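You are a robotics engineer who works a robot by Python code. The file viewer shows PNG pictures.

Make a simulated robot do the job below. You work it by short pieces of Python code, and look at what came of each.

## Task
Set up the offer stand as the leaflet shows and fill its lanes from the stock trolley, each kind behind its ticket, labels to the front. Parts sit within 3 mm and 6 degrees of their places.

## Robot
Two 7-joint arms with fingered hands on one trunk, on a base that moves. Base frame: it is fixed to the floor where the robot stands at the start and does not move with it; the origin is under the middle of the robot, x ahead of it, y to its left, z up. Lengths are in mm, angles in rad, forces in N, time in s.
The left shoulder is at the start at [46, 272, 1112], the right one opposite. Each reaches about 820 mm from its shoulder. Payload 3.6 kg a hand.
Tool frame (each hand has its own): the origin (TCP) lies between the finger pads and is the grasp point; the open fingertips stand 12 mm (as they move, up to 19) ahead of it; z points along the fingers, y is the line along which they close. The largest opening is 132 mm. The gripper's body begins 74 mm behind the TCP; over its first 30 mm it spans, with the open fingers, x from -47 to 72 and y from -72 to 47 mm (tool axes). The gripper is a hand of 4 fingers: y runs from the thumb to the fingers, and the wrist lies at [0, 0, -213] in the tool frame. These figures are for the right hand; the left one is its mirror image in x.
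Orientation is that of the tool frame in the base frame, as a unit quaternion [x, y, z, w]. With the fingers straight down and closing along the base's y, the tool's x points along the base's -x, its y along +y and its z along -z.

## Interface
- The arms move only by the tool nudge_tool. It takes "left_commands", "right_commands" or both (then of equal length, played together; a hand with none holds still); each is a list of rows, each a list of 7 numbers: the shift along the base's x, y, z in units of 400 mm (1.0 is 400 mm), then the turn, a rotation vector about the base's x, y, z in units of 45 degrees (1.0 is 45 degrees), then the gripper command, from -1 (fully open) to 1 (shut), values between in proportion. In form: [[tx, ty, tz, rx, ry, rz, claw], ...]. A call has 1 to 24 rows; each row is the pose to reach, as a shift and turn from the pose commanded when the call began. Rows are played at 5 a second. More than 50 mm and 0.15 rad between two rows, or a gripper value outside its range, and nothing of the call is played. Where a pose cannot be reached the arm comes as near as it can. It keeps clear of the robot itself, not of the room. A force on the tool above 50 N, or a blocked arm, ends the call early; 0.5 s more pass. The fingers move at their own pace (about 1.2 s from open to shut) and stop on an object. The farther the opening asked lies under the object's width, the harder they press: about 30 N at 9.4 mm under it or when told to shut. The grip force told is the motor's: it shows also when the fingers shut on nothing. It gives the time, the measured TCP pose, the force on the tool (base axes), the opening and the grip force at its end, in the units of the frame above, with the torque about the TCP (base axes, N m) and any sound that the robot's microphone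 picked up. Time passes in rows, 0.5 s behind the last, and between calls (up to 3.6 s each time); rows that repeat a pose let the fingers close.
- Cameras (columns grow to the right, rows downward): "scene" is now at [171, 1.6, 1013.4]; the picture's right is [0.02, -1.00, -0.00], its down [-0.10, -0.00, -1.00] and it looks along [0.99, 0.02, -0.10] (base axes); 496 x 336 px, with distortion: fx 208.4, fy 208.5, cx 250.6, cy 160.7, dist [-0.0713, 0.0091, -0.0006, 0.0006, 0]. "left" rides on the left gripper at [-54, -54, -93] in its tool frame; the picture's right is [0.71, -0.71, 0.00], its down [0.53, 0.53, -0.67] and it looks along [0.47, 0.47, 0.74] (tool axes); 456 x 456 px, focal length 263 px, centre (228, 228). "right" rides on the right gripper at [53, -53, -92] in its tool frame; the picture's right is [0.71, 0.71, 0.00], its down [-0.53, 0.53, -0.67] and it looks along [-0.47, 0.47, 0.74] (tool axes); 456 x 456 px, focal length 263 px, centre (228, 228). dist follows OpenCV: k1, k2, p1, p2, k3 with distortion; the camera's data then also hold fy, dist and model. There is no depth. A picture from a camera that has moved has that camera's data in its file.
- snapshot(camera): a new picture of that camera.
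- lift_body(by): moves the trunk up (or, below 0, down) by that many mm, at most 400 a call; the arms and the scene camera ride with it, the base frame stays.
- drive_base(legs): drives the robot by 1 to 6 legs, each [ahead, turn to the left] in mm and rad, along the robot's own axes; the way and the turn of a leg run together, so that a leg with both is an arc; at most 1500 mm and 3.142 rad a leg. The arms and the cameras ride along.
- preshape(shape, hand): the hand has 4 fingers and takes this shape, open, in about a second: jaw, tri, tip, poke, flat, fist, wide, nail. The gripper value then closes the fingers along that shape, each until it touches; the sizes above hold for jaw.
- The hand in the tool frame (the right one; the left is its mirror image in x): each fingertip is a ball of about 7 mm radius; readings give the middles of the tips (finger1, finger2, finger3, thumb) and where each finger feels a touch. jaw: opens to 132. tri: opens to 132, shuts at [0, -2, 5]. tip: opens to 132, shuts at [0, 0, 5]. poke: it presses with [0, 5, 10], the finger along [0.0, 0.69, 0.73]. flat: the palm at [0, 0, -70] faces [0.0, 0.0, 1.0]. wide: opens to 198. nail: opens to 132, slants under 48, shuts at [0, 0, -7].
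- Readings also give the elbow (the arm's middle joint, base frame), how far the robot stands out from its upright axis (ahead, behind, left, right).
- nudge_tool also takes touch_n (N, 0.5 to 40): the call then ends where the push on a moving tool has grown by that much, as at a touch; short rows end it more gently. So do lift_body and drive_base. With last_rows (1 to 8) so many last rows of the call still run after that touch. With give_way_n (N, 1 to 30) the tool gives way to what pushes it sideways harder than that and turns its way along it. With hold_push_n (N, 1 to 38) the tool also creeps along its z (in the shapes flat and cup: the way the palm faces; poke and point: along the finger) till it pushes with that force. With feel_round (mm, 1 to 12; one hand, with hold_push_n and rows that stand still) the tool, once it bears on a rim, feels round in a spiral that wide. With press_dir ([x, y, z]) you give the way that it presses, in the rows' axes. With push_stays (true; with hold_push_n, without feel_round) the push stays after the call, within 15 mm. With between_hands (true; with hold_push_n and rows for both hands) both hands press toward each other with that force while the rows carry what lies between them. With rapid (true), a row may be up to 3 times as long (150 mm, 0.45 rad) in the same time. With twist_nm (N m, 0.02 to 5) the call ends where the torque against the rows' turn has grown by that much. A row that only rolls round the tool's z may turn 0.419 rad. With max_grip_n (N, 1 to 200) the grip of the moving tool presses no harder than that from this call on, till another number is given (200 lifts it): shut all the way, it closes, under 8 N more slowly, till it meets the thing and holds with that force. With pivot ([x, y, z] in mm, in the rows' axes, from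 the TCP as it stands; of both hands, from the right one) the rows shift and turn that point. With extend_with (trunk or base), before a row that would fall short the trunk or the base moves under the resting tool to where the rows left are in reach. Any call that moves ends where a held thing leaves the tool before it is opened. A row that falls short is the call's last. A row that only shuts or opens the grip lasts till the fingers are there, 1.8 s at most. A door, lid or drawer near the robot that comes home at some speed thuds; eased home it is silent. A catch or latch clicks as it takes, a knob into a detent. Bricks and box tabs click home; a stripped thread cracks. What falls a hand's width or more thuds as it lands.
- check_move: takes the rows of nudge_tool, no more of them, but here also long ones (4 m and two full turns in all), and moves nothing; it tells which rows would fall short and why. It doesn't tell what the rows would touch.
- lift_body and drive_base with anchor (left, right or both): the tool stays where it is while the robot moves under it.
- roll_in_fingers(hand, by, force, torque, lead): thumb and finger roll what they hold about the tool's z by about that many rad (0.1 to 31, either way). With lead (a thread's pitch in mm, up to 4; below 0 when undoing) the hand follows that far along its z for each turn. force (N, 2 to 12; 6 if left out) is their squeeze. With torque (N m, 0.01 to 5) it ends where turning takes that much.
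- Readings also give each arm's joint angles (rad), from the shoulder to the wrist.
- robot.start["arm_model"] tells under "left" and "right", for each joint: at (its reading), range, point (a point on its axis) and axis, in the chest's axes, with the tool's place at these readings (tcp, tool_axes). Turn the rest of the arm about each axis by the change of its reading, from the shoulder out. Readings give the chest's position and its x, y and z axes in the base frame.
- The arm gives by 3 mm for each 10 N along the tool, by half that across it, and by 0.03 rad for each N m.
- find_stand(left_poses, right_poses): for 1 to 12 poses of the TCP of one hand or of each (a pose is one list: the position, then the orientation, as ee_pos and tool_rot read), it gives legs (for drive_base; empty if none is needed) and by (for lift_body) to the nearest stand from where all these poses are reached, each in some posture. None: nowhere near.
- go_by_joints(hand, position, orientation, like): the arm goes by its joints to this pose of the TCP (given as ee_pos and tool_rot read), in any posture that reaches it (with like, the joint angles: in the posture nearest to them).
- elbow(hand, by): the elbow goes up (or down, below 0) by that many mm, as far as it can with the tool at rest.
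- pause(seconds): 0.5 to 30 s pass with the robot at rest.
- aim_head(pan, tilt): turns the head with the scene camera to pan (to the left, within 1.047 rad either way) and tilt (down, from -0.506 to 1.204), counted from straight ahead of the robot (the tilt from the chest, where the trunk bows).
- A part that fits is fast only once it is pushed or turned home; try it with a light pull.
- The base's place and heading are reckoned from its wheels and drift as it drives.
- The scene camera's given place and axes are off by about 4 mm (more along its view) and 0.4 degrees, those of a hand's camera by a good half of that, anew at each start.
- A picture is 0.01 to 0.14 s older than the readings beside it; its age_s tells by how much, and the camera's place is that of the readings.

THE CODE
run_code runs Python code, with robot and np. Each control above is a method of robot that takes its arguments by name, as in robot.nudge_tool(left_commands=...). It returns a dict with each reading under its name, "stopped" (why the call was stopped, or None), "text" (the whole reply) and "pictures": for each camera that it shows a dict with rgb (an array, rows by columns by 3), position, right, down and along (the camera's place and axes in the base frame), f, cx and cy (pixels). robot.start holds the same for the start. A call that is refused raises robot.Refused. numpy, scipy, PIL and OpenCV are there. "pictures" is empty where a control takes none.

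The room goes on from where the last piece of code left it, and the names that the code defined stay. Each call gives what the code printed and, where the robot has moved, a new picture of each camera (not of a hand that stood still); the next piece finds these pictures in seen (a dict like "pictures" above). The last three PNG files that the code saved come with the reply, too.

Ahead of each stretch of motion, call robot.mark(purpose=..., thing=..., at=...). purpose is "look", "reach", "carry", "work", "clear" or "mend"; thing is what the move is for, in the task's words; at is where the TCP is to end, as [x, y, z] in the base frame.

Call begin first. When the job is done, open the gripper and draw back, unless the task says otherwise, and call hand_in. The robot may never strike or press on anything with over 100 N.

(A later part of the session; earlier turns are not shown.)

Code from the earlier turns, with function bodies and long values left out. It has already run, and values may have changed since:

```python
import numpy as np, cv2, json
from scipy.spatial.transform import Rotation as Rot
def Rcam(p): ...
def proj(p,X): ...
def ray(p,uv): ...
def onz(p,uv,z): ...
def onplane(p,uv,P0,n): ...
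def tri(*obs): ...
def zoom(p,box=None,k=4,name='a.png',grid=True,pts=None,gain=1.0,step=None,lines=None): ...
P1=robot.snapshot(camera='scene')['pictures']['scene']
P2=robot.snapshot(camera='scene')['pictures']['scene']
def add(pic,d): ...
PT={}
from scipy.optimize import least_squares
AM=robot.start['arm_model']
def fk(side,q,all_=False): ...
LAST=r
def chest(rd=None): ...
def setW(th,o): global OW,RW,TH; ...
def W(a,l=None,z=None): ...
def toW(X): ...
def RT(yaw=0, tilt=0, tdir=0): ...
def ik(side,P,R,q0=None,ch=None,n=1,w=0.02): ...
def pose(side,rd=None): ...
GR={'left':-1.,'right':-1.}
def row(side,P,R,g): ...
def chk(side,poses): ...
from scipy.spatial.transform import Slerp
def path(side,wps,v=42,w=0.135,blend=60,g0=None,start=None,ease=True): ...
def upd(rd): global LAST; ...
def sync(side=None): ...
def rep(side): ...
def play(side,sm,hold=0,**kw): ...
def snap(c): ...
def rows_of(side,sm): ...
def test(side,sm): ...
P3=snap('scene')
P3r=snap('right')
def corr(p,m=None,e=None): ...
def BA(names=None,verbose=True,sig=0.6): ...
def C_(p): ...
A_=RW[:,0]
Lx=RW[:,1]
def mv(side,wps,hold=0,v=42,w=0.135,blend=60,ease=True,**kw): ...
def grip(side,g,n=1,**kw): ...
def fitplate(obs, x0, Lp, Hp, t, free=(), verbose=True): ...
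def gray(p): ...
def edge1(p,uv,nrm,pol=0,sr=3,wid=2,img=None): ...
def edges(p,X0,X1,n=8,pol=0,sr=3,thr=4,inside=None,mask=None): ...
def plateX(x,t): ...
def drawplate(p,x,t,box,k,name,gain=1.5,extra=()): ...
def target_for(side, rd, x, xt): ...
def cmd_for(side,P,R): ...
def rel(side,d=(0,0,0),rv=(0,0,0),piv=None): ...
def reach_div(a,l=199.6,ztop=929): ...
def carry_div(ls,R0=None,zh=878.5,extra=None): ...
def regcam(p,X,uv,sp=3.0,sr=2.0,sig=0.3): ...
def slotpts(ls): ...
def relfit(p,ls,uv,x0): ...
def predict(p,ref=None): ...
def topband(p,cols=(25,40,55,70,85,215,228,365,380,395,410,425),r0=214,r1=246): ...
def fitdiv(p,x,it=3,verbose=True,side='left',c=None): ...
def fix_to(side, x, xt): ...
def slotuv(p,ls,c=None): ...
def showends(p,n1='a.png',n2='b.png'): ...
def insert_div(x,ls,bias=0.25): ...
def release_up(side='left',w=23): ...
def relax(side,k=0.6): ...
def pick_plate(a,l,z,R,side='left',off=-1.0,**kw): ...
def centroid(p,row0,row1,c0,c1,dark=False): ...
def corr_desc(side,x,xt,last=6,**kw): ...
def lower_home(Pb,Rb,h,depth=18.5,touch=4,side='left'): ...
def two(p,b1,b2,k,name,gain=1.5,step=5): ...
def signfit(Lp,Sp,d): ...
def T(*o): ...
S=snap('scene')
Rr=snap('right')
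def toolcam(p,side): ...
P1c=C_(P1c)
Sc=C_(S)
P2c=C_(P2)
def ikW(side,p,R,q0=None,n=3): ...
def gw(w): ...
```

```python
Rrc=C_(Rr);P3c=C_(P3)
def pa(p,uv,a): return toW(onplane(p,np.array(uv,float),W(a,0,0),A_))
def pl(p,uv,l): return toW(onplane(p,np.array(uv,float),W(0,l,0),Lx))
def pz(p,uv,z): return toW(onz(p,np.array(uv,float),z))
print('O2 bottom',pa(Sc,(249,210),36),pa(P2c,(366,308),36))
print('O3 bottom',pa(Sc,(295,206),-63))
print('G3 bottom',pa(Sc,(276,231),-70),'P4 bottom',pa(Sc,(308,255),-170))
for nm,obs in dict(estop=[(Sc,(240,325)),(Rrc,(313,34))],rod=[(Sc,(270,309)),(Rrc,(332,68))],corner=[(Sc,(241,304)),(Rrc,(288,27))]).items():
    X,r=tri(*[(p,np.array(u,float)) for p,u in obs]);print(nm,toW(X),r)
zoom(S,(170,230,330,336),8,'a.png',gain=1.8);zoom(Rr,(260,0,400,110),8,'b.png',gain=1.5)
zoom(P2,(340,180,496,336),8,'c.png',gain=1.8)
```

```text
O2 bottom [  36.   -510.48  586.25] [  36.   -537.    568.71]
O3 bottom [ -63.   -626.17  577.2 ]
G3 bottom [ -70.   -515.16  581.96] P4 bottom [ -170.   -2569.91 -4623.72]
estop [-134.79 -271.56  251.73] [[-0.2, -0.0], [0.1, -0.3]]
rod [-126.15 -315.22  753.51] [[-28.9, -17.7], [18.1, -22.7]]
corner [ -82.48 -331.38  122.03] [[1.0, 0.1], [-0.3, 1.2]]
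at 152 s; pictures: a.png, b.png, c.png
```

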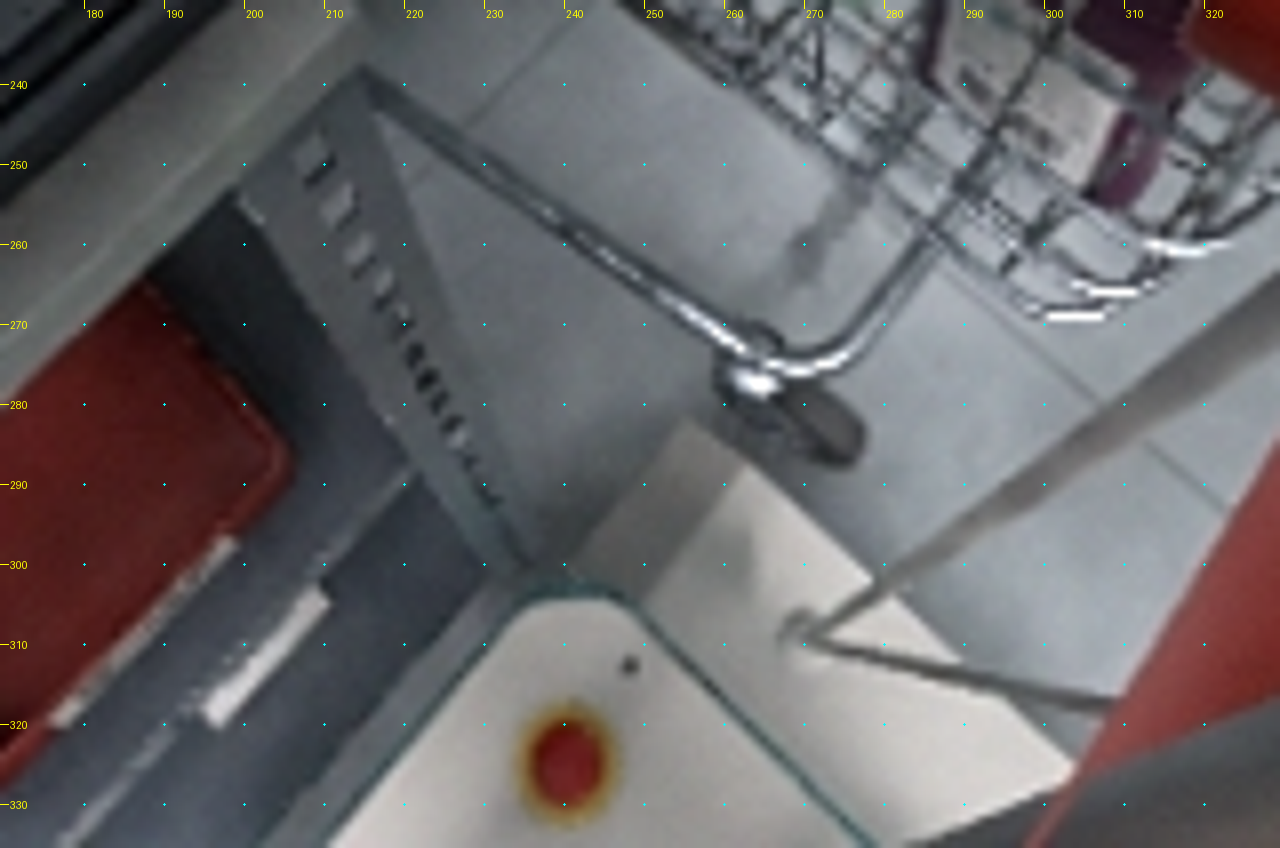

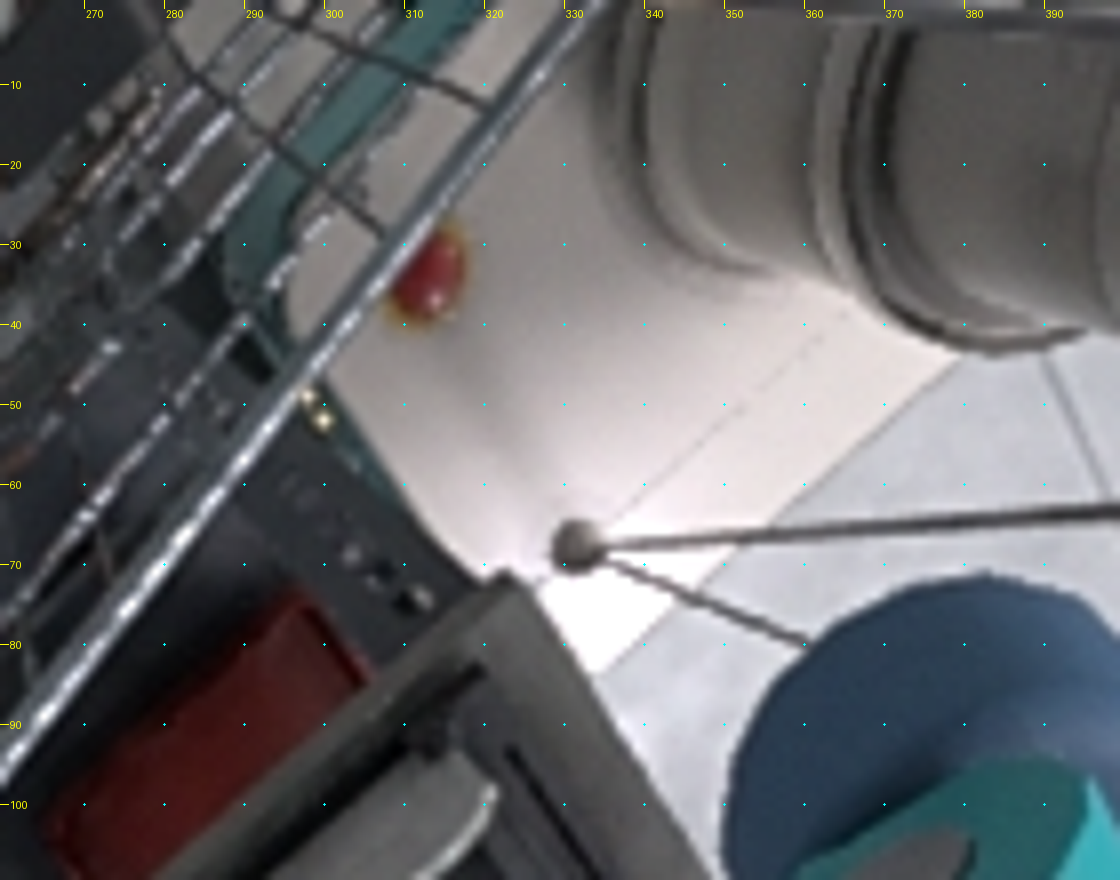

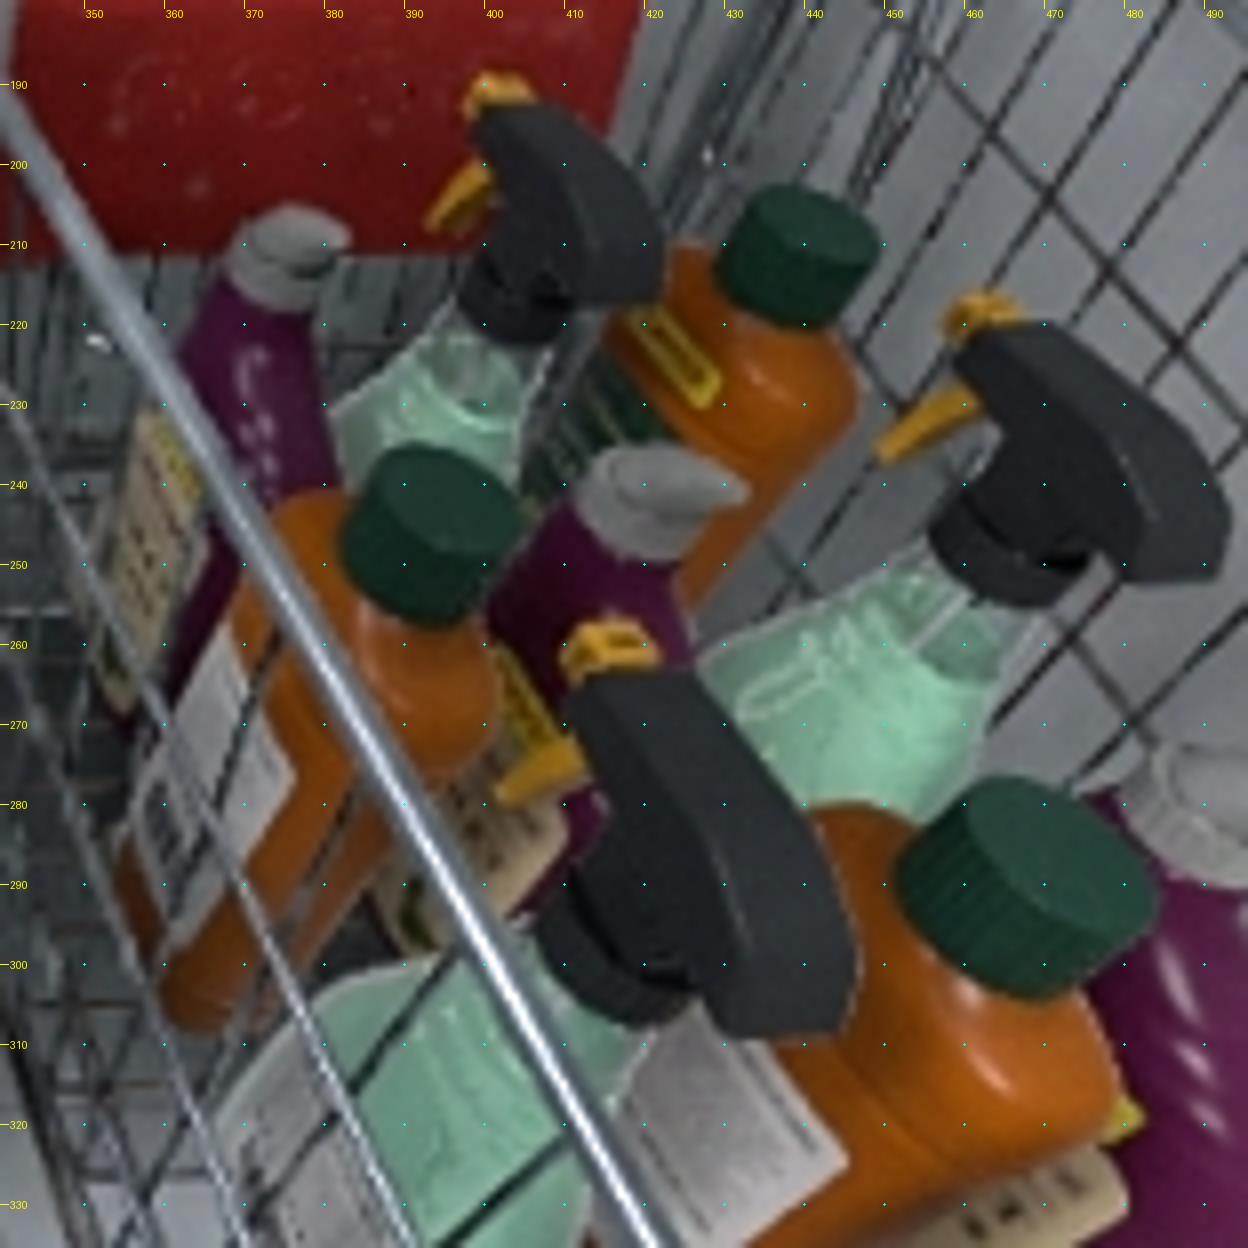

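```python
def test(side,sm,quiet=False):
    k=max(1,int(np.ceil(len(sm)/24)));R_=rows_of(side,sm)[::-1][::k][::-1]
    t=robot.check_move(**{side+'_commands':R_})['text']
    if not quiet: print(len(sm),'rows:',t.split('\n')[0][:260])
    return t.split('\n')[0]
def wtest(side,wps,d=(0,0,0),dth=0):
    c=chest()[0];Rz=Rot.from_rotvec([0,0,-dth]).as_matrix()
    sm=[(c+Rz@(P-RW@np.array(d,float)-c),Rz@R,0) for P,R in wps]
    return robot.check_move(**{side+'_commands':rows_of(side,sm)})['text'].split('\n')[0][:230]
def cyc(a,l,z,sgn,tilt,ra,rl,zt,yp=135,tl=0):
    Rpl=RT(yp,tilt,0) if not tl else RT(yp,np.hypot(tilt,tl),np.degrees(np.arctan2(tl,tilt)))
    Rk=Rot.from_rotvec([0,0,-sgn*np.pi/2]).as_matrix()@Rpl
    return [(W(max(a,0),l,1150),Rk),(W(a,l,z+80),Rk),(W(a,l,z),Rk),(W(a,l,z+290),Rk),(W(70,-400,zt+95),Slerp([0,1],Rot.from_matrix([Rk,Rpl]))(.6).as_matrix()),(W(min(ra,130),rl,zt+90),Rpl),(W(ra,rl,zt+30),Rpl),(W(ra,rl,zt),Rpl)]
cases=dict(O1=(171,-708,812,1,13,189.5,-55.7,1087),O4=(-127,-621,820,1,0,30,-55.7,1087),O4r=(-127,-621,820,1,13,189.5,-55.7,1087),O2=(72,-526,815,-1,0,136.5,-55.7,1087),G4=(-127,-708,840,1,13,189.5,-164,1110),G2=(72,-708,835,-1,0,83,-164,1110),P1=(195,-545,785,1,10,189.5,-245,1063,135,12),P4=(-150,-527,790,-1,0,30,-245,1063,135,12),P3=(0,-708,790,1,0,83,-245,1063,135,12))
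for d in [(0,100,-50)]:
    print('=====',d)
    for k,c in cases.items(): print(k,wtest('right',cyc(*c),d))
```

```text
===== (0, 100, -50)
O1 every row is in reach
O4 right hand would fall short: row 2, 3, 4 (row 2: joint 3, 7 at its end (1 is at the shoulder); short by 8.0 mm and 0.0 rad; another posture of the arm reaches the last pose; with extend_with the robot looks for a place from which 
O4r right hand would fall short: row 2, 3, 4, 5, 6, 7, 8 (row 2: joint 3, 7 at its end (1 is at the shoulder); short by 141.0 mm and 0.0 rad; another posture of the arm reaches the last pose; with extend_with the robot looks for a pla
O2 every row is in reach
G4 right hand would fall short: row 3, 4 (row 3: joint 3, 7 at its end (1 is at the shoulder); short by 71.0 mm and 0.0 rad; another posture of the arm reaches the last pose; with extend_with the robot looks for a place from which th
G2 every row is in reach
P1 right hand would fall short: row 2, 3, 4 (row 2: joint 3, 7 at its end (1 is at the shoulder); short by 191.0 mm and 0.017 rad; another posture of the arm reaches the last pose; with extend_with the robot looks for a place from wh
P4 right hand would fall short: row 4, 5 (row 4: joint 3, 4 at its end (1 is at the shoulder); short by 122.0 mm and 0.0 rad; another posture of the arm reaches the last pose; with extend_with the robot looks for a place from which t
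P3 every row is in reach
at 152 s; pictures: scene
```

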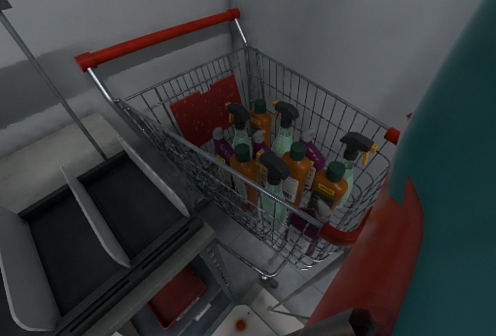

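```python
c0,C0=chest()
def swivel(side,P,R,ch,flip=False,q3s=np.arange(-2.4,0.1,0.4)):
    c,C=ch;Pc=C.T@(P-c);Rc=C.T@R;out=[]
    q=np.array([1.2,.8,-1.4,1.3,-1.5,1.3,1.0]) if not flip else np.array([1.2,.8,-1.4,1.3,1.5,-1.3,0.])
    for q3 in q3s:
        def f(x):
            qq=np.r_[x[:2],q3,x[2:]];p,Rt=fk(side,qq);return np.r_[p-Pc,200*Rot.from_matrix(Rt@Rc.T).as_rotvec()]
        s=least_squares(f,np.r_[q[:2],q[3:]],max_nfev=80);qq=np.r_[s.x[:2],q3,s.x[2:]]
        if np.linalg.norm(s.fun)<1: q=qq;out.append((qq,toW(c+C@fk(side,qq,True)[2][3])))
    return out
ch=(c0+RW@np.array([0,100,-50.]),C0)
for nm,p,R in [('P1',(195,-545,785),RT(45,12,0)),('P2',(96,-617,787),RT(45,12,0)),('P3',(0,-708,790),RT(45,12,0)),('O4',(-127,-621,820),RT(45)),('O4 225',(-127,-621,820),RT(225)),('pl 315',(189,-56,1087),RT(315,13,0))]:
    print(nm)
    for qq,el in swivel('right',W(p),R,ch): print('   ',qq,el)
```

```text
P1
    [ 0.65  0.14 -2.4  -0.81 -0.17  1.23  1.88] [-106.32 -412.92 1009.32]
    [ 0.77  0.05 -2.   -0.82 -0.48  1.18  1.71] [ -75.27 -368.86 1034.21]
    [ 0.91  0.02 -1.6  -0.82 -0.77  1.08  1.56] [ -40.79 -343.07 1072.74]
    [ 1.06  0.04 -1.2  -0.82 -1.05  0.95  1.44] [  -7.28 -337.89 1119.39]
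    [ 1.19  0.13 -0.8  -0.82 -1.37  0.79  1.37] [  20.85 -354.77 1168.52]
    [ 1.27  0.26 -0.4  -0.81 -1.75  0.62  1.36] [  38.36 -393.28 1212.64]
    [ 1.3   0.42 -0.   -0.81 -2.27  0.46  1.51] [  40.59 -447.74 1242.63]
P2
    [ 1.27  1.13 -2.4   1.49 -1.77  0.16  3.26] [ -54.35 -631.41 1264.19]
    [ 1.04  1.25 -2.    1.5  -1.81  0.37  3.08] [ -93.99 -660.51 1241.55]
    [ 0.79  1.28 -1.6   1.51 -1.87  0.54  2.98] [-128.14 -676.   1214.25]
    [ 0.53  1.26 -1.2   1.5  -1.95  0.7   2.87] [-159.95 -681.9  1181.72]
    [ 0.3   1.15 -0.8   1.49 -2.06  0.89  2.75] [-191.64 -676.63 1140.19]
    [ 0.12  0.95 -0.4   1.48 -2.23  1.11  2.59] [-221.13 -651.49 1085.52]
    [ 0.06  0.65 -0.    1.48 -2.49  1.34  2.33] [-235.35 -593.45 1023.82]
P3
    [ 1.13  1.39 -2.4   1.54 -1.09  0.03  2.33] [-125.28 -681.63 1274.89]
    [ 0.87  1.48 -2.    1.55 -4.73 -0.19  5.82] [-162.91 -697.85 1262.07]
    [ 0.59  1.51 -1.6   1.55 -4.81 -0.33  5.79] [-193.26 -706.49 1246.4 ]
    [ 0.31  1.49 -1.2   1.55 -4.88 -0.46  5.75] [-221.72 -710.66 1226.9 ]
    [ 0.04  1.41 -0.8   1.54 -4.96 -0.61  5.68] [-252.45 -709.78 1199.32]
    [-0.15  1.23 -0.4   1.53 -5.09 -0.82  5.58] [-287.26 -697.65 1155.15]
    [-0.23  0.94 -0.    1.52 -5.3  -1.11  5.4 ] [-315.44 -658.36 1086.37]
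O4
    [ 1.15  1.59 -2.4   2.06 -2.45  0.4   3.6 ] [-173.81 -700.37 1307.34]
    [ 0.83  1.66 -2.    2.07 -2.3   0.49  3.38] [-206.38 -710.06 1296.67]
    [ 0.49  1.68 -1.6   2.08 -2.23  0.56  3.26] [-230.33 -715.07 1286.43]
    [ 0.15  1.66 -1.2   2.07 -2.17  0.63  3.16] [-253.3  -718.11 1274.61]
    [-0.17  1.6  -0.8   2.06 -2.13  0.74  3.06] [-281.77 -719.24 1256.96]
    [-0.45  1.43 -0.4   2.05 -2.13  0.91  2.9 ] [-326.79 -713.32 1220.96]
    [-0.57  1.02 -0.    2.04 -2.24  1.28  2.61] [-395.23 -667.05 1131.55]
O4 225
    [ 1.15  1.59 -2.4   2.06 -2.45  0.4   0.46] [-173.82 -700.37 1307.32]
    [ 0.83  1.66 -2.    2.07 -2.3   0.49  0.24] [-206.39 -710.06 1296.66]
    [ 0.49  1.68 -1.6   2.08 -2.23  0.56  0.12] [-230.35 -715.08 1286.43]
    [ 0.15  1.66 -1.2   2.07 -2.17  0.63  0.02] [-253.33 -718.11 1274.61]
    [-0.17  1.6  -0.8   2.06 -2.13  0.74 -0.08] [-281.79 -719.24 1256.96]
    [-0.45  1.43 -0.4   2.05 -2.13  0.91 -0.24] [-326.83 -713.32 1220.97]
    [-0.57  1.02 -0.    2.04 -2.24  1.28 -0.53] [-395.31 -667.02 1131.56]
pl 315
    [ 2.29 -0.01 -2.4   1.16 -3.53 -0.81  1.71] [ -41.08 -230.78 1436.19]
    [ 2.08  0.15 -2.    1.17 -4.14 -1.    2.  ] [   2.42 -283.48 1407.81]
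    [ 1.83  0.22 -1.6   1.17 -4.59 -1.28  2.11] [  30.74 -317.56 1351.4 ]
    [ 1.58  0.17 -1.2   1.17 -4.99 -1.56  2.09] [  38.65 -326.49 1280.86]
    [ 1.35  0.02 -0.8   1.16 -5.43 -1.83  1.94] [  23.34 -307.19 1211.46]
    [ 1.19 -0.22 -0.4   1.15 -5.97 -1.99  1.67] [ -13.02 -263.05 1163.19]
    [ 1.13 -0.47 -0.    1.15 -6.53 -2.    1.36] [ -57.12 -210.69 1150.83]
at 152 s; pictures: none, as the robot has not moved
```

```python
RG=np.array(AM['right']['range'])
def swv(P,R,ch,q3s=np.arange(-2.4,-0.3,0.4)):
    c,C=ch;Pc=C.T@(P-c);Rc=C.T@R;out=[]
    for q3 in q3s:
        best=None
        for q in ([1.5,.8,0,1.3,1.5,-1.3,0.],[.6,1.3,0,1.6,1.2,-.6,1.]):
            q=np.array(q)
            def f(x):
                qq=np.r_[x[:2],q3,x[2:]];p,Rt=fk('right',qq);return np.r_[p-Pc,200*Rot.from_matrix(Rt@Rc.T).as_rotvec()]
            s=least_squares(f,np.r_[q[:2],q[3:]],max_nfev=60,bounds=([-2,-1,0,-4,-3,-5],[4,3,3,4,0,5]));qq=np.r_[s.x[:2],q3,s.x[2:]]
            if np.linalg.norm(s.fun)<1: best=qq;break
        if best is not None: out.append((best,np.min(np.minimum(best-RG[:,0],RG[:,1]-best))))
    return out
ch=(c0+RW@np.array([-8,90,-80.]),C0)
for nm,p,R in [('O1',(171,-708,812),RT(315,10,-90)),('O1up',(171,-708,1110),RT(315,10,-90)),('O4',(-127,-621,820),RT(315)),('O4up',(-127,-621,1115),RT(315)),('G4up',(-127,-708,1130),RT(315,10,-90)),('G3up',(-27,-527,1140),RT(135)),('G2',(72,-708,835),RT(135)),('G1',(171,-617,835),RT(135)),('P1',(195,-548,785),RT(315,12,0)),('P4',(-150,-527,790),RT(135,12,180)),('carry',(80,-350,1195),RT(45)),('over',(30,-272,1170),RT(45,12,90)),('pl',(189,-56,1087),RT(45,10,0)),('plup',(130,-56,1175),RT(45,10,0)),('pl4',(30,-56,1175),RT(45))]:
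    o=swv(W(p),R,ch);print(nm,[round(m,2) for _,m in o],max(o,key=lambda x:x[1])[0] if o else None)
# swept floor area in the early picture
pts=[proj(P1c,W(a,l,0))[0] for a in(-300,-550,-800) for l in(-500,-300,-100,100)]
zoom(P1,None,2,'a.png',pts=pts,gain=1.3);print(np.round(pts))
```

```text
O1 [np.float64(0.17), np.float64(0.57), np.float64(0.88), np.float64(0.87), np.float64(0.75), np.float64(0.61)] [ 1.    1.07 -1.6   0.91  1.65 -0.97  0.88]
O1up [np.float64(0.17), np.float64(0.57), np.float64(0.5), np.float64(0.37), np.float64(0.23), np.float64(0.04)] [ 1.79  1.43 -2.    1.26  1.86 -1.38  0.87]
O4 [np.float64(0.17), np.float64(0.35), np.float64(0.35), np.float64(0.35), np.float64(0.36), np.float64(0.38)] [-0.43  1.54 -0.4   2.13  1.06 -0.91  1.41]
O4up [np.float64(0.06), np.float64(0.09), np.float64(0.08)] [ 1.63  2.43 -1.6   2.43  1.85 -1.52  1.09]
G4up [np.float64(0.01), np.float64(0.11), np.float64(0.05)] [ 1.61  2.45 -1.6   2.26  1.68 -1.58  0.91]
G3up [np.float64(0.17), np.float64(0.18), np.float64(0.17), np.float64(0.18), np.float64(0.19), np.float64(0.21)] [ 0.66  1.89 -0.4   2.3   1.98 -1.55 -1.58]
G2 [np.float64(0.17), np.float64(0.57), np.float64(0.74), np.float64(0.76), np.float64(0.75), np.float64(0.65)] [ 0.65  1.41 -1.2   1.38  1.61 -0.99 -2.25]
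G1 [np.float64(0.17), np.float64(0.57), np.float64(0.88), np.float64(0.86), np.float64(0.68), np.float64(0.48)] [ 1.07  1.14 -1.6   1.18  1.73 -0.98 -2.12]
P1 [np.float64(0.17), np.float64(0.57), np.float64(0.97), np.float64(1.1), np.float64(0.9), np.float64(0.71)] [ 0.78  1.   -1.2   1.28  1.22 -0.91  1.31]
P4 [np.float64(0.17), np.float64(0.31), np.float64(0.3), np.float64(0.31), np.float64(0.32), np.float64(0.33)] [-0.29  1.06 -0.4   2.18  0.88 -1.53 -1.71]
carry [np.float64(0.17), np.float64(0.57), np.float64(0.52), np.float64(0.31), np.float64(0.06), np.float64(-0.31)] [ 2.29  1.15 -2.    1.94  2.21 -1.3   0.19]
over [np.float64(0.17), np.float64(0.37), np.float64(0.36), np.float64(0.37), np.float64(0.32), np.float64(-0.13)] [ 2.32  1.11 -2.    2.14  2.29 -0.97  0.34]
pl [np.float64(0.02), np.float64(0.51), np.float64(0.57), np.float64(0.43), np.float64(0.2), np.float64(0.03)] [ 1.88  0.17 -1.6   1.    1.83 -1.34  0.41]
plup [np.float64(-0.15), np.float64(0.41), np.float64(0.63), np.float64(0.34), np.float64(0.04), np.float64(-0.22)] [ 2.11  0.29 -1.6   1.24  2.01 -1.38  0.54]
pl4 [np.float64(-0.45), np.float64(0.17), np.float64(0.63), np.float64(0.36), np.float64(-0.03), np.float64(-0.43)] [ 2.2   0.35 -1.6   1.49  2.23 -1.33  0.68]
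[[313. 249.]
 [300. 272.]
 [283. 300.]
 [262. 335.]
 [351. 270.]
 [340. 297.]
 [327. 331.]
 [309. 374.]
 [395. 293.]
 [389. 326.]
 [380. 368.]
 [369. 422.]]
at 152 s; pictures: a.png
```

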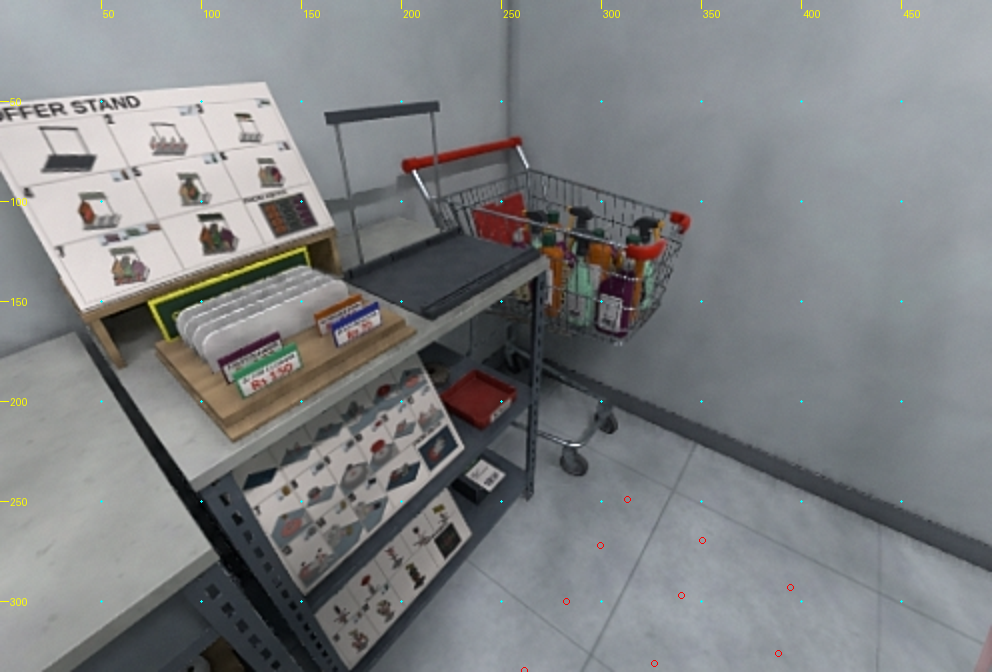

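```python
robot.mark(purpose="reach",thing="orange bottle",at=W(171,-708,812).tolist())
rd=robot.drive_base(legs=[[-200,-0.49],[0,0.96],[190,-0.487]]);upd(rd);print(rd['stopped'],rd['robot x, y, heading'],toW(rd['chest position']))
if not rd['stopped']:
    rd=robot.lift_body(by=-80);upd(rd);print(rd['stopped'],toW(rd['chest position']))
sync()
print(LAST['text'])
```

```text
None [476.9, -538.8, 0.321] [-328.33 -131.81 1318.4 ]
None [-326.5  -131.05 1238.3 ]
clock: 160.1
left_ee_pos: [714.3, -47.8, 1148.7]
left_tool_rot: [0.989, 0.15, 0.003, -0.003]
left_contact_force: [-0.5, -0.4, -0.4]
left_ft_torque: [-0.02, -0.03, -0.02]
left_grip_width: 32.4
left_grasp_force: 0.0
left_shape: jaw
left_fingertips: [[-22.1, -0.4, 5.5], [-0.6, 22.9, 4.2], [22.9, 0.2, 4.7], [0.2, -23.6, 4.8]]
left_joint angles: [1.513, 1.628, -1.265, 2.023, -1.26, 1.595, 2.286]
left_elbow: [439.5, 40.0, 1347.6]
right_ee_pos: [946.3, -722.3, 1362.0]
right_tool_rot: [-0.158, 0.987, 0.001, -0.001]
right_contact_force: [0.4, -0.5, 0.3]
right_ft_torque: [0.0, -0.01, -0.01]
right_grip_width: 131.9
right_grasp_force: 0.2
right_shape: jaw
right_fingertips: [[71.9, -0.5, 4.7], [-0.1, 71.8, 5.8], [-71.3, 0.3, 4.4], [-0.2, -72.6, 5.5]]
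right_joint angles: [2.121, 1.347, -1.381, 1.573, -0.979, 2.012, 2.374]
right_elbow: [811.4, -938.1, 1437.1]
trunk travel left (down, up): [-516.0, 160.0]
robot x, y, heading: [476.9, -538.8, 0.321]
stands out: [466.0, 250.0, 633.0, 560.0]
chest position: [478.3, -534.1, 1238.3]
chest axes: [[0.95, 0.3121, -0.0082], [-0.3121, 0.95, 0.0], [0.0078, 0.0025, 1.0]]
head pan, tilt: [-0.848, 0.85]
at 160 s; pictures: scene, right, left
```

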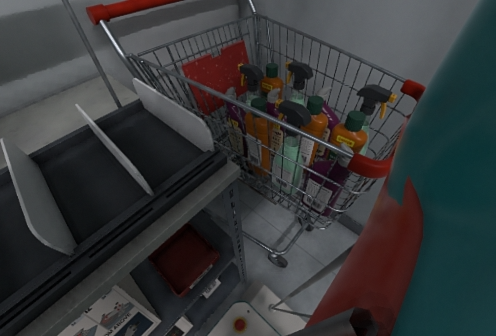

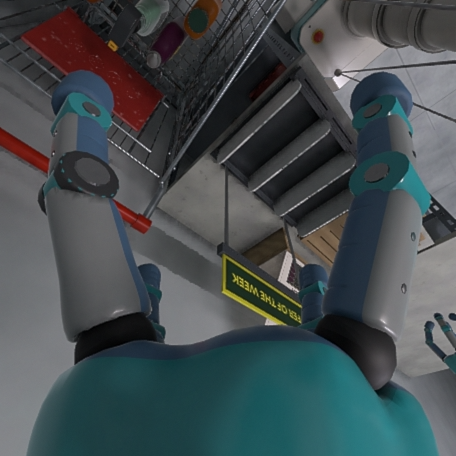

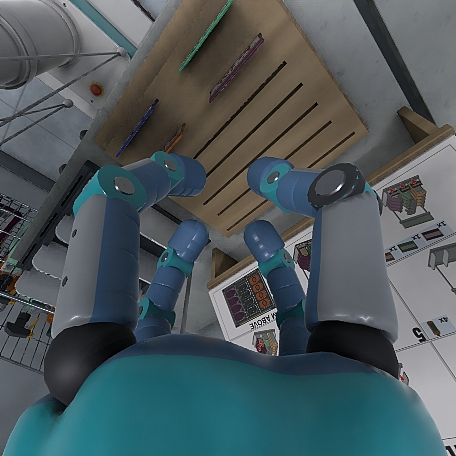

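```python
S41=snap('scene');R41=snap('right');L41=snap('left')
for k,v in PT.items(): print(k,v)
```

```text
F1 [ 746.18 -308.64  872.21]
F2 [ 780.72 -409.95  870.79]
F3 [ 814.83 -513.78  872.51]
F4 [ 849.28 -616.8   872.46]
B1 [ 957.83 -238.38  871.49]
B2 [ 989.42 -342.95  875.01]
B3 [1025.   -444.18  874.89]
B4 [1058.61 -546.23  874.74]
T1L [ 735.69 -325.13  866.55]
T1R [ 761.8  -406.65  868.28]
T2L [ 769.33 -427.46  867.8 ]
T2R [ 796.27 -508.72  868.23]
T3L [ 803.6  -529.77  867.9 ]
T3R [ 830.75 -610.48  867.59]
trayFR [ 705.4  -272.32  859.4 ]
trayTopFR [ 721.34 -259.27  871.92]
trayTopBR [ 966.41 -175.29  872.77]
blueTL [ 699.53 -145.4   913.58]
blueBR [ 726.19 -223.76  873.09]
orTL [ 742.68 -128.    911.6 ]
orBR [ 768.85 -208.9   873.18]
D1BR [ 809.19 -198.2   873.02]
D2BR [ 841.03 -185.1   873.59]
D3BR [ 873.64 -175.88  873.76]
D4BR [ 904.45 -166.12  875.42]
signBR [ 944.85 -167.47  874.07]
signTR [ 946.82 -167.16  945.86]
leafBR [1004.61 -239.56  953.2 ]
riserLegBR [1001.46 -233.59  849.63]
riserTR [1003.32 -239.46  947.36]
panTR [1031.51 -197.18 1022.53]
panTL [1004.23 -113.96 1022.31]
barRtop [1059.23 -517.88 1162.43]
barLtop [ 974.66 -260.72 1163.  ]
riserBackR [1200.36 -170.97  945.39]
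orTR [ 768.86 -207.46  912.62]
purTL [698.06   2.33 915.47]
purTR [725.   -75.49 912.07]
purBR [725.03 -75.94 872.44]
D1BL [735.68  20.96 874.13]
B1il [ 953.67 -237.6   870.62]
B1ol [ 960.75 -234.56  872.09]
Brl [ 951.13 -230.66  870.62]
Brlb [ 951.22 -230.3   853.44]
Frl [ 747.46 -297.48  873.55]
F1il [ 749.78 -304.37  873.52]
F1ol [ 741.72 -307.05  873.46]
at 160 s; pictures: none, as the robot has not moved
```

```python
DIV=[-1.65,-109.8,-218.0,-326.3]
def stand_lines():
    Ls=[]
    for l in DIV: Ls.append([(25,l,924),(200,l,924)])
    Ls+= [[(2.2,5,871.5),(2.2,-333,871.5)],[(217.8,5,871.5),(217.8,-333,871.5)],[(217.8,5,853.5),(217.8,-333,853.5)]]
    for l0,l1 in [(-12.8,-98.4),(-120.5,-206),(-228.2,-313.3)]: Ls.append([(-15.8,l0,867.5),(-15.8,l1,867.5)])
    Ls.append([(231,-27,1163),(231,-298,1163)])
    return Ls
def ov(p,Ls,c=None):
    c=c or C_(p);return [[tuple(u) for u in proj(c,W(np.linspace(L[0],L[1],8)))] for L in Ls]
zoom(S41,(0,60,260,336),5,'a.png',gain=2,lines=ov(S41,stand_lines()))
zoom(R41,(200,60,380,320),5,'b.png',gain=2,lines=ov(R41,stand_lines()))
```

```text
at 160 s; pictures: a.png, b.png
```

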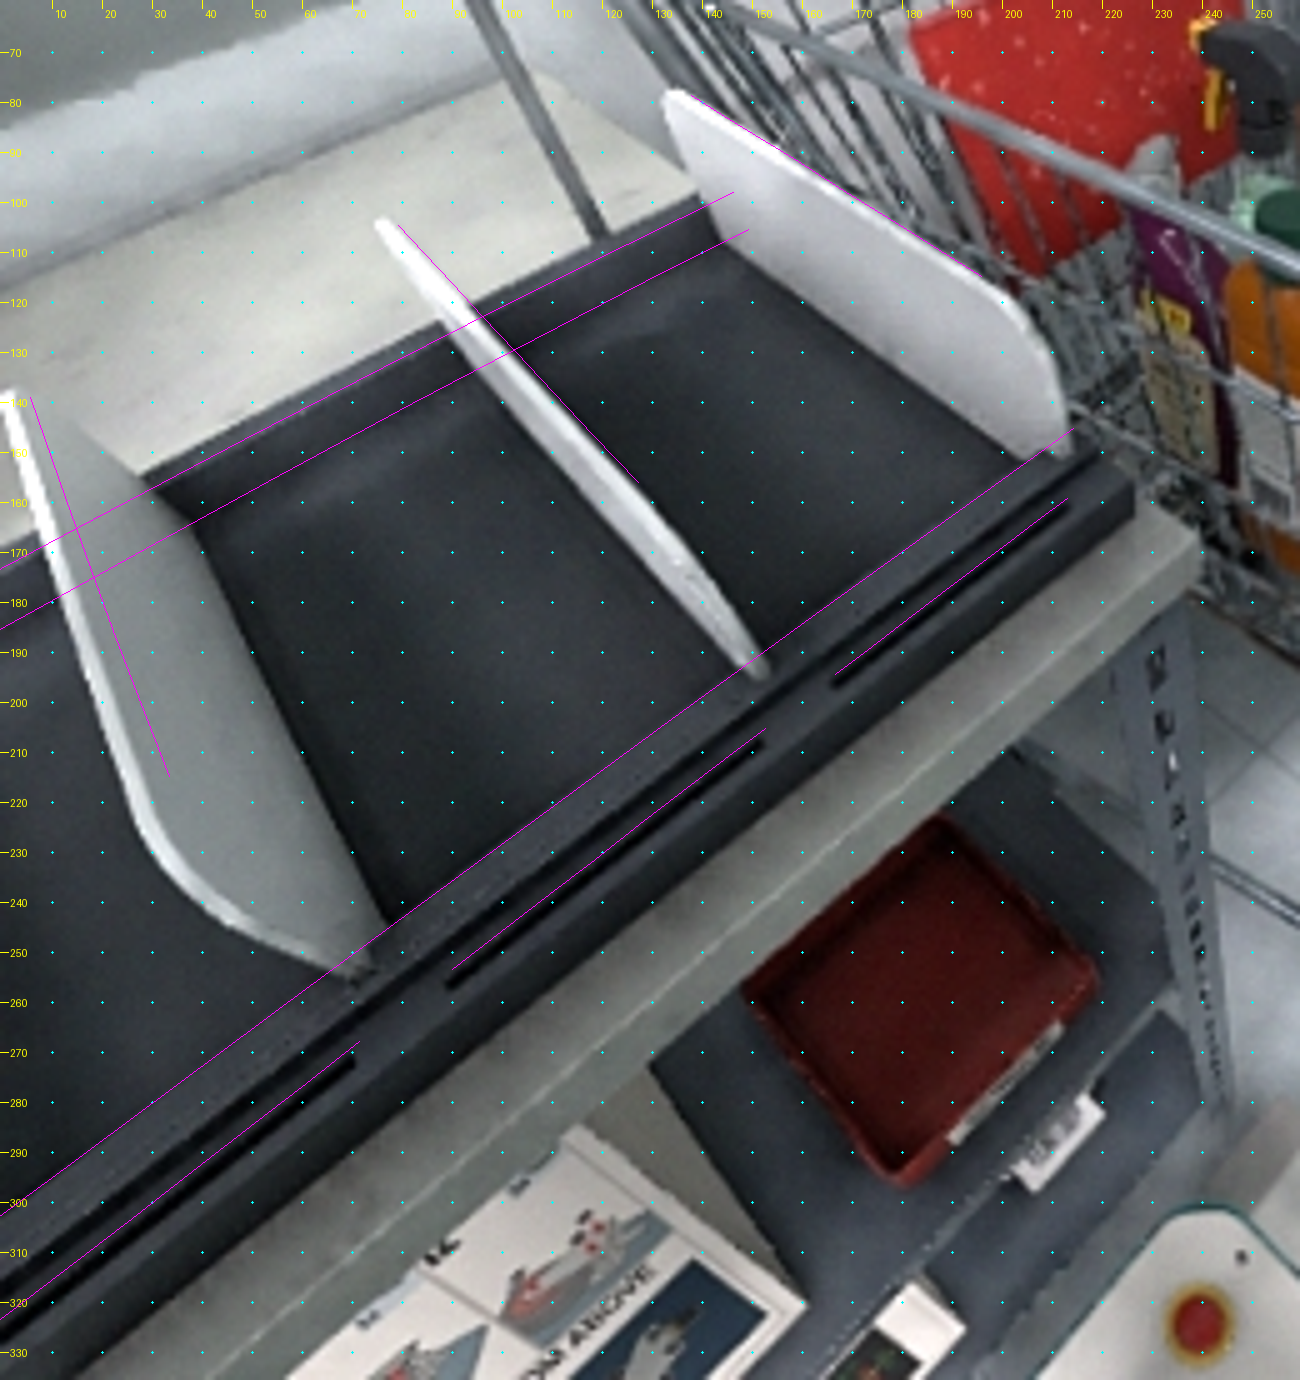

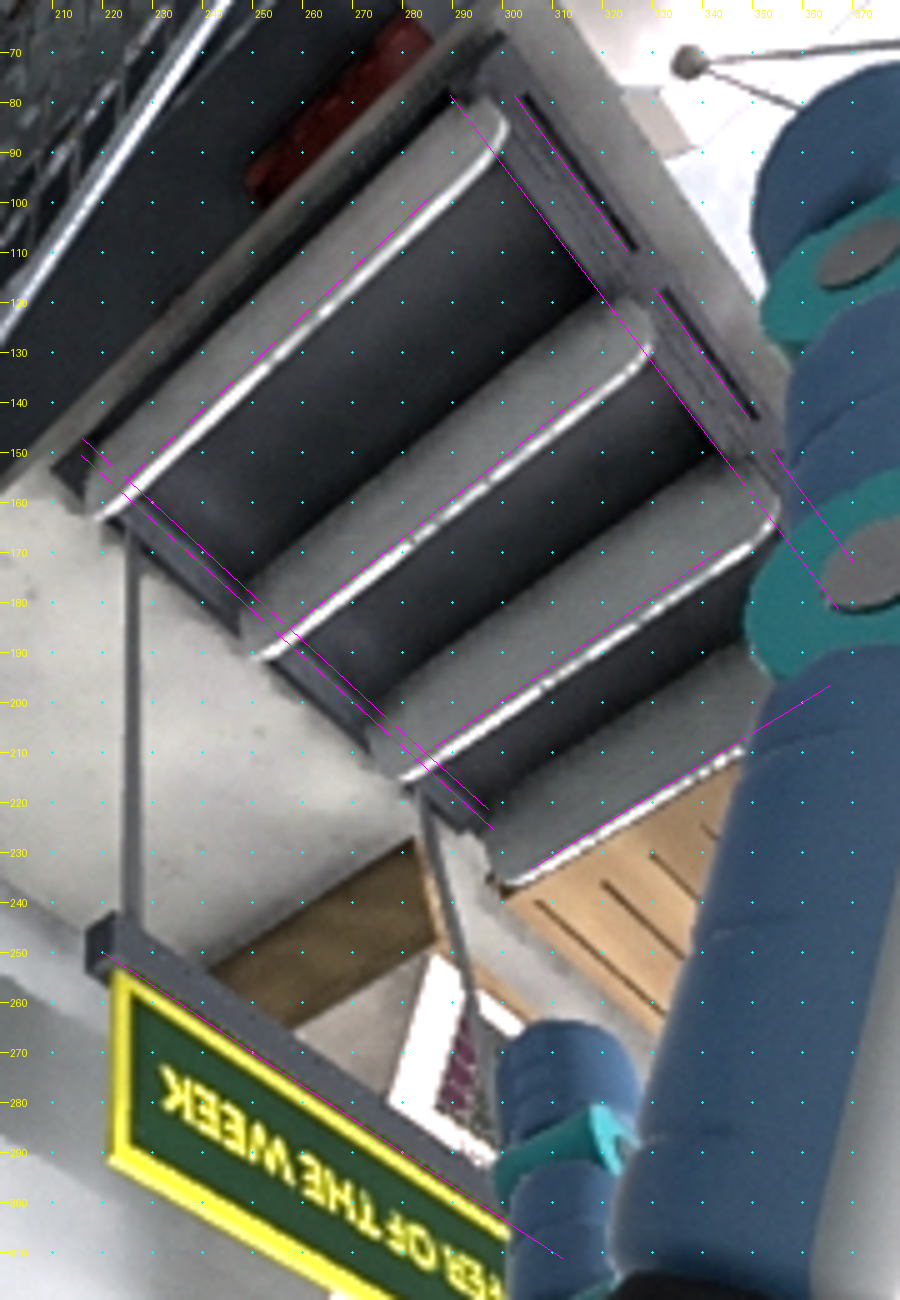

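```python
zoom(S41,(50,140,240,290),7,'a.png',gain=3)
zoom(R41,(280,55,365,160),11,'b.png',gain=2.5,step=5)
zoom(S41,(220,40,420,220),7,'c.png',gain=2)
```

```text
at 160 s; pictures: a.png, b.png, c.png
```

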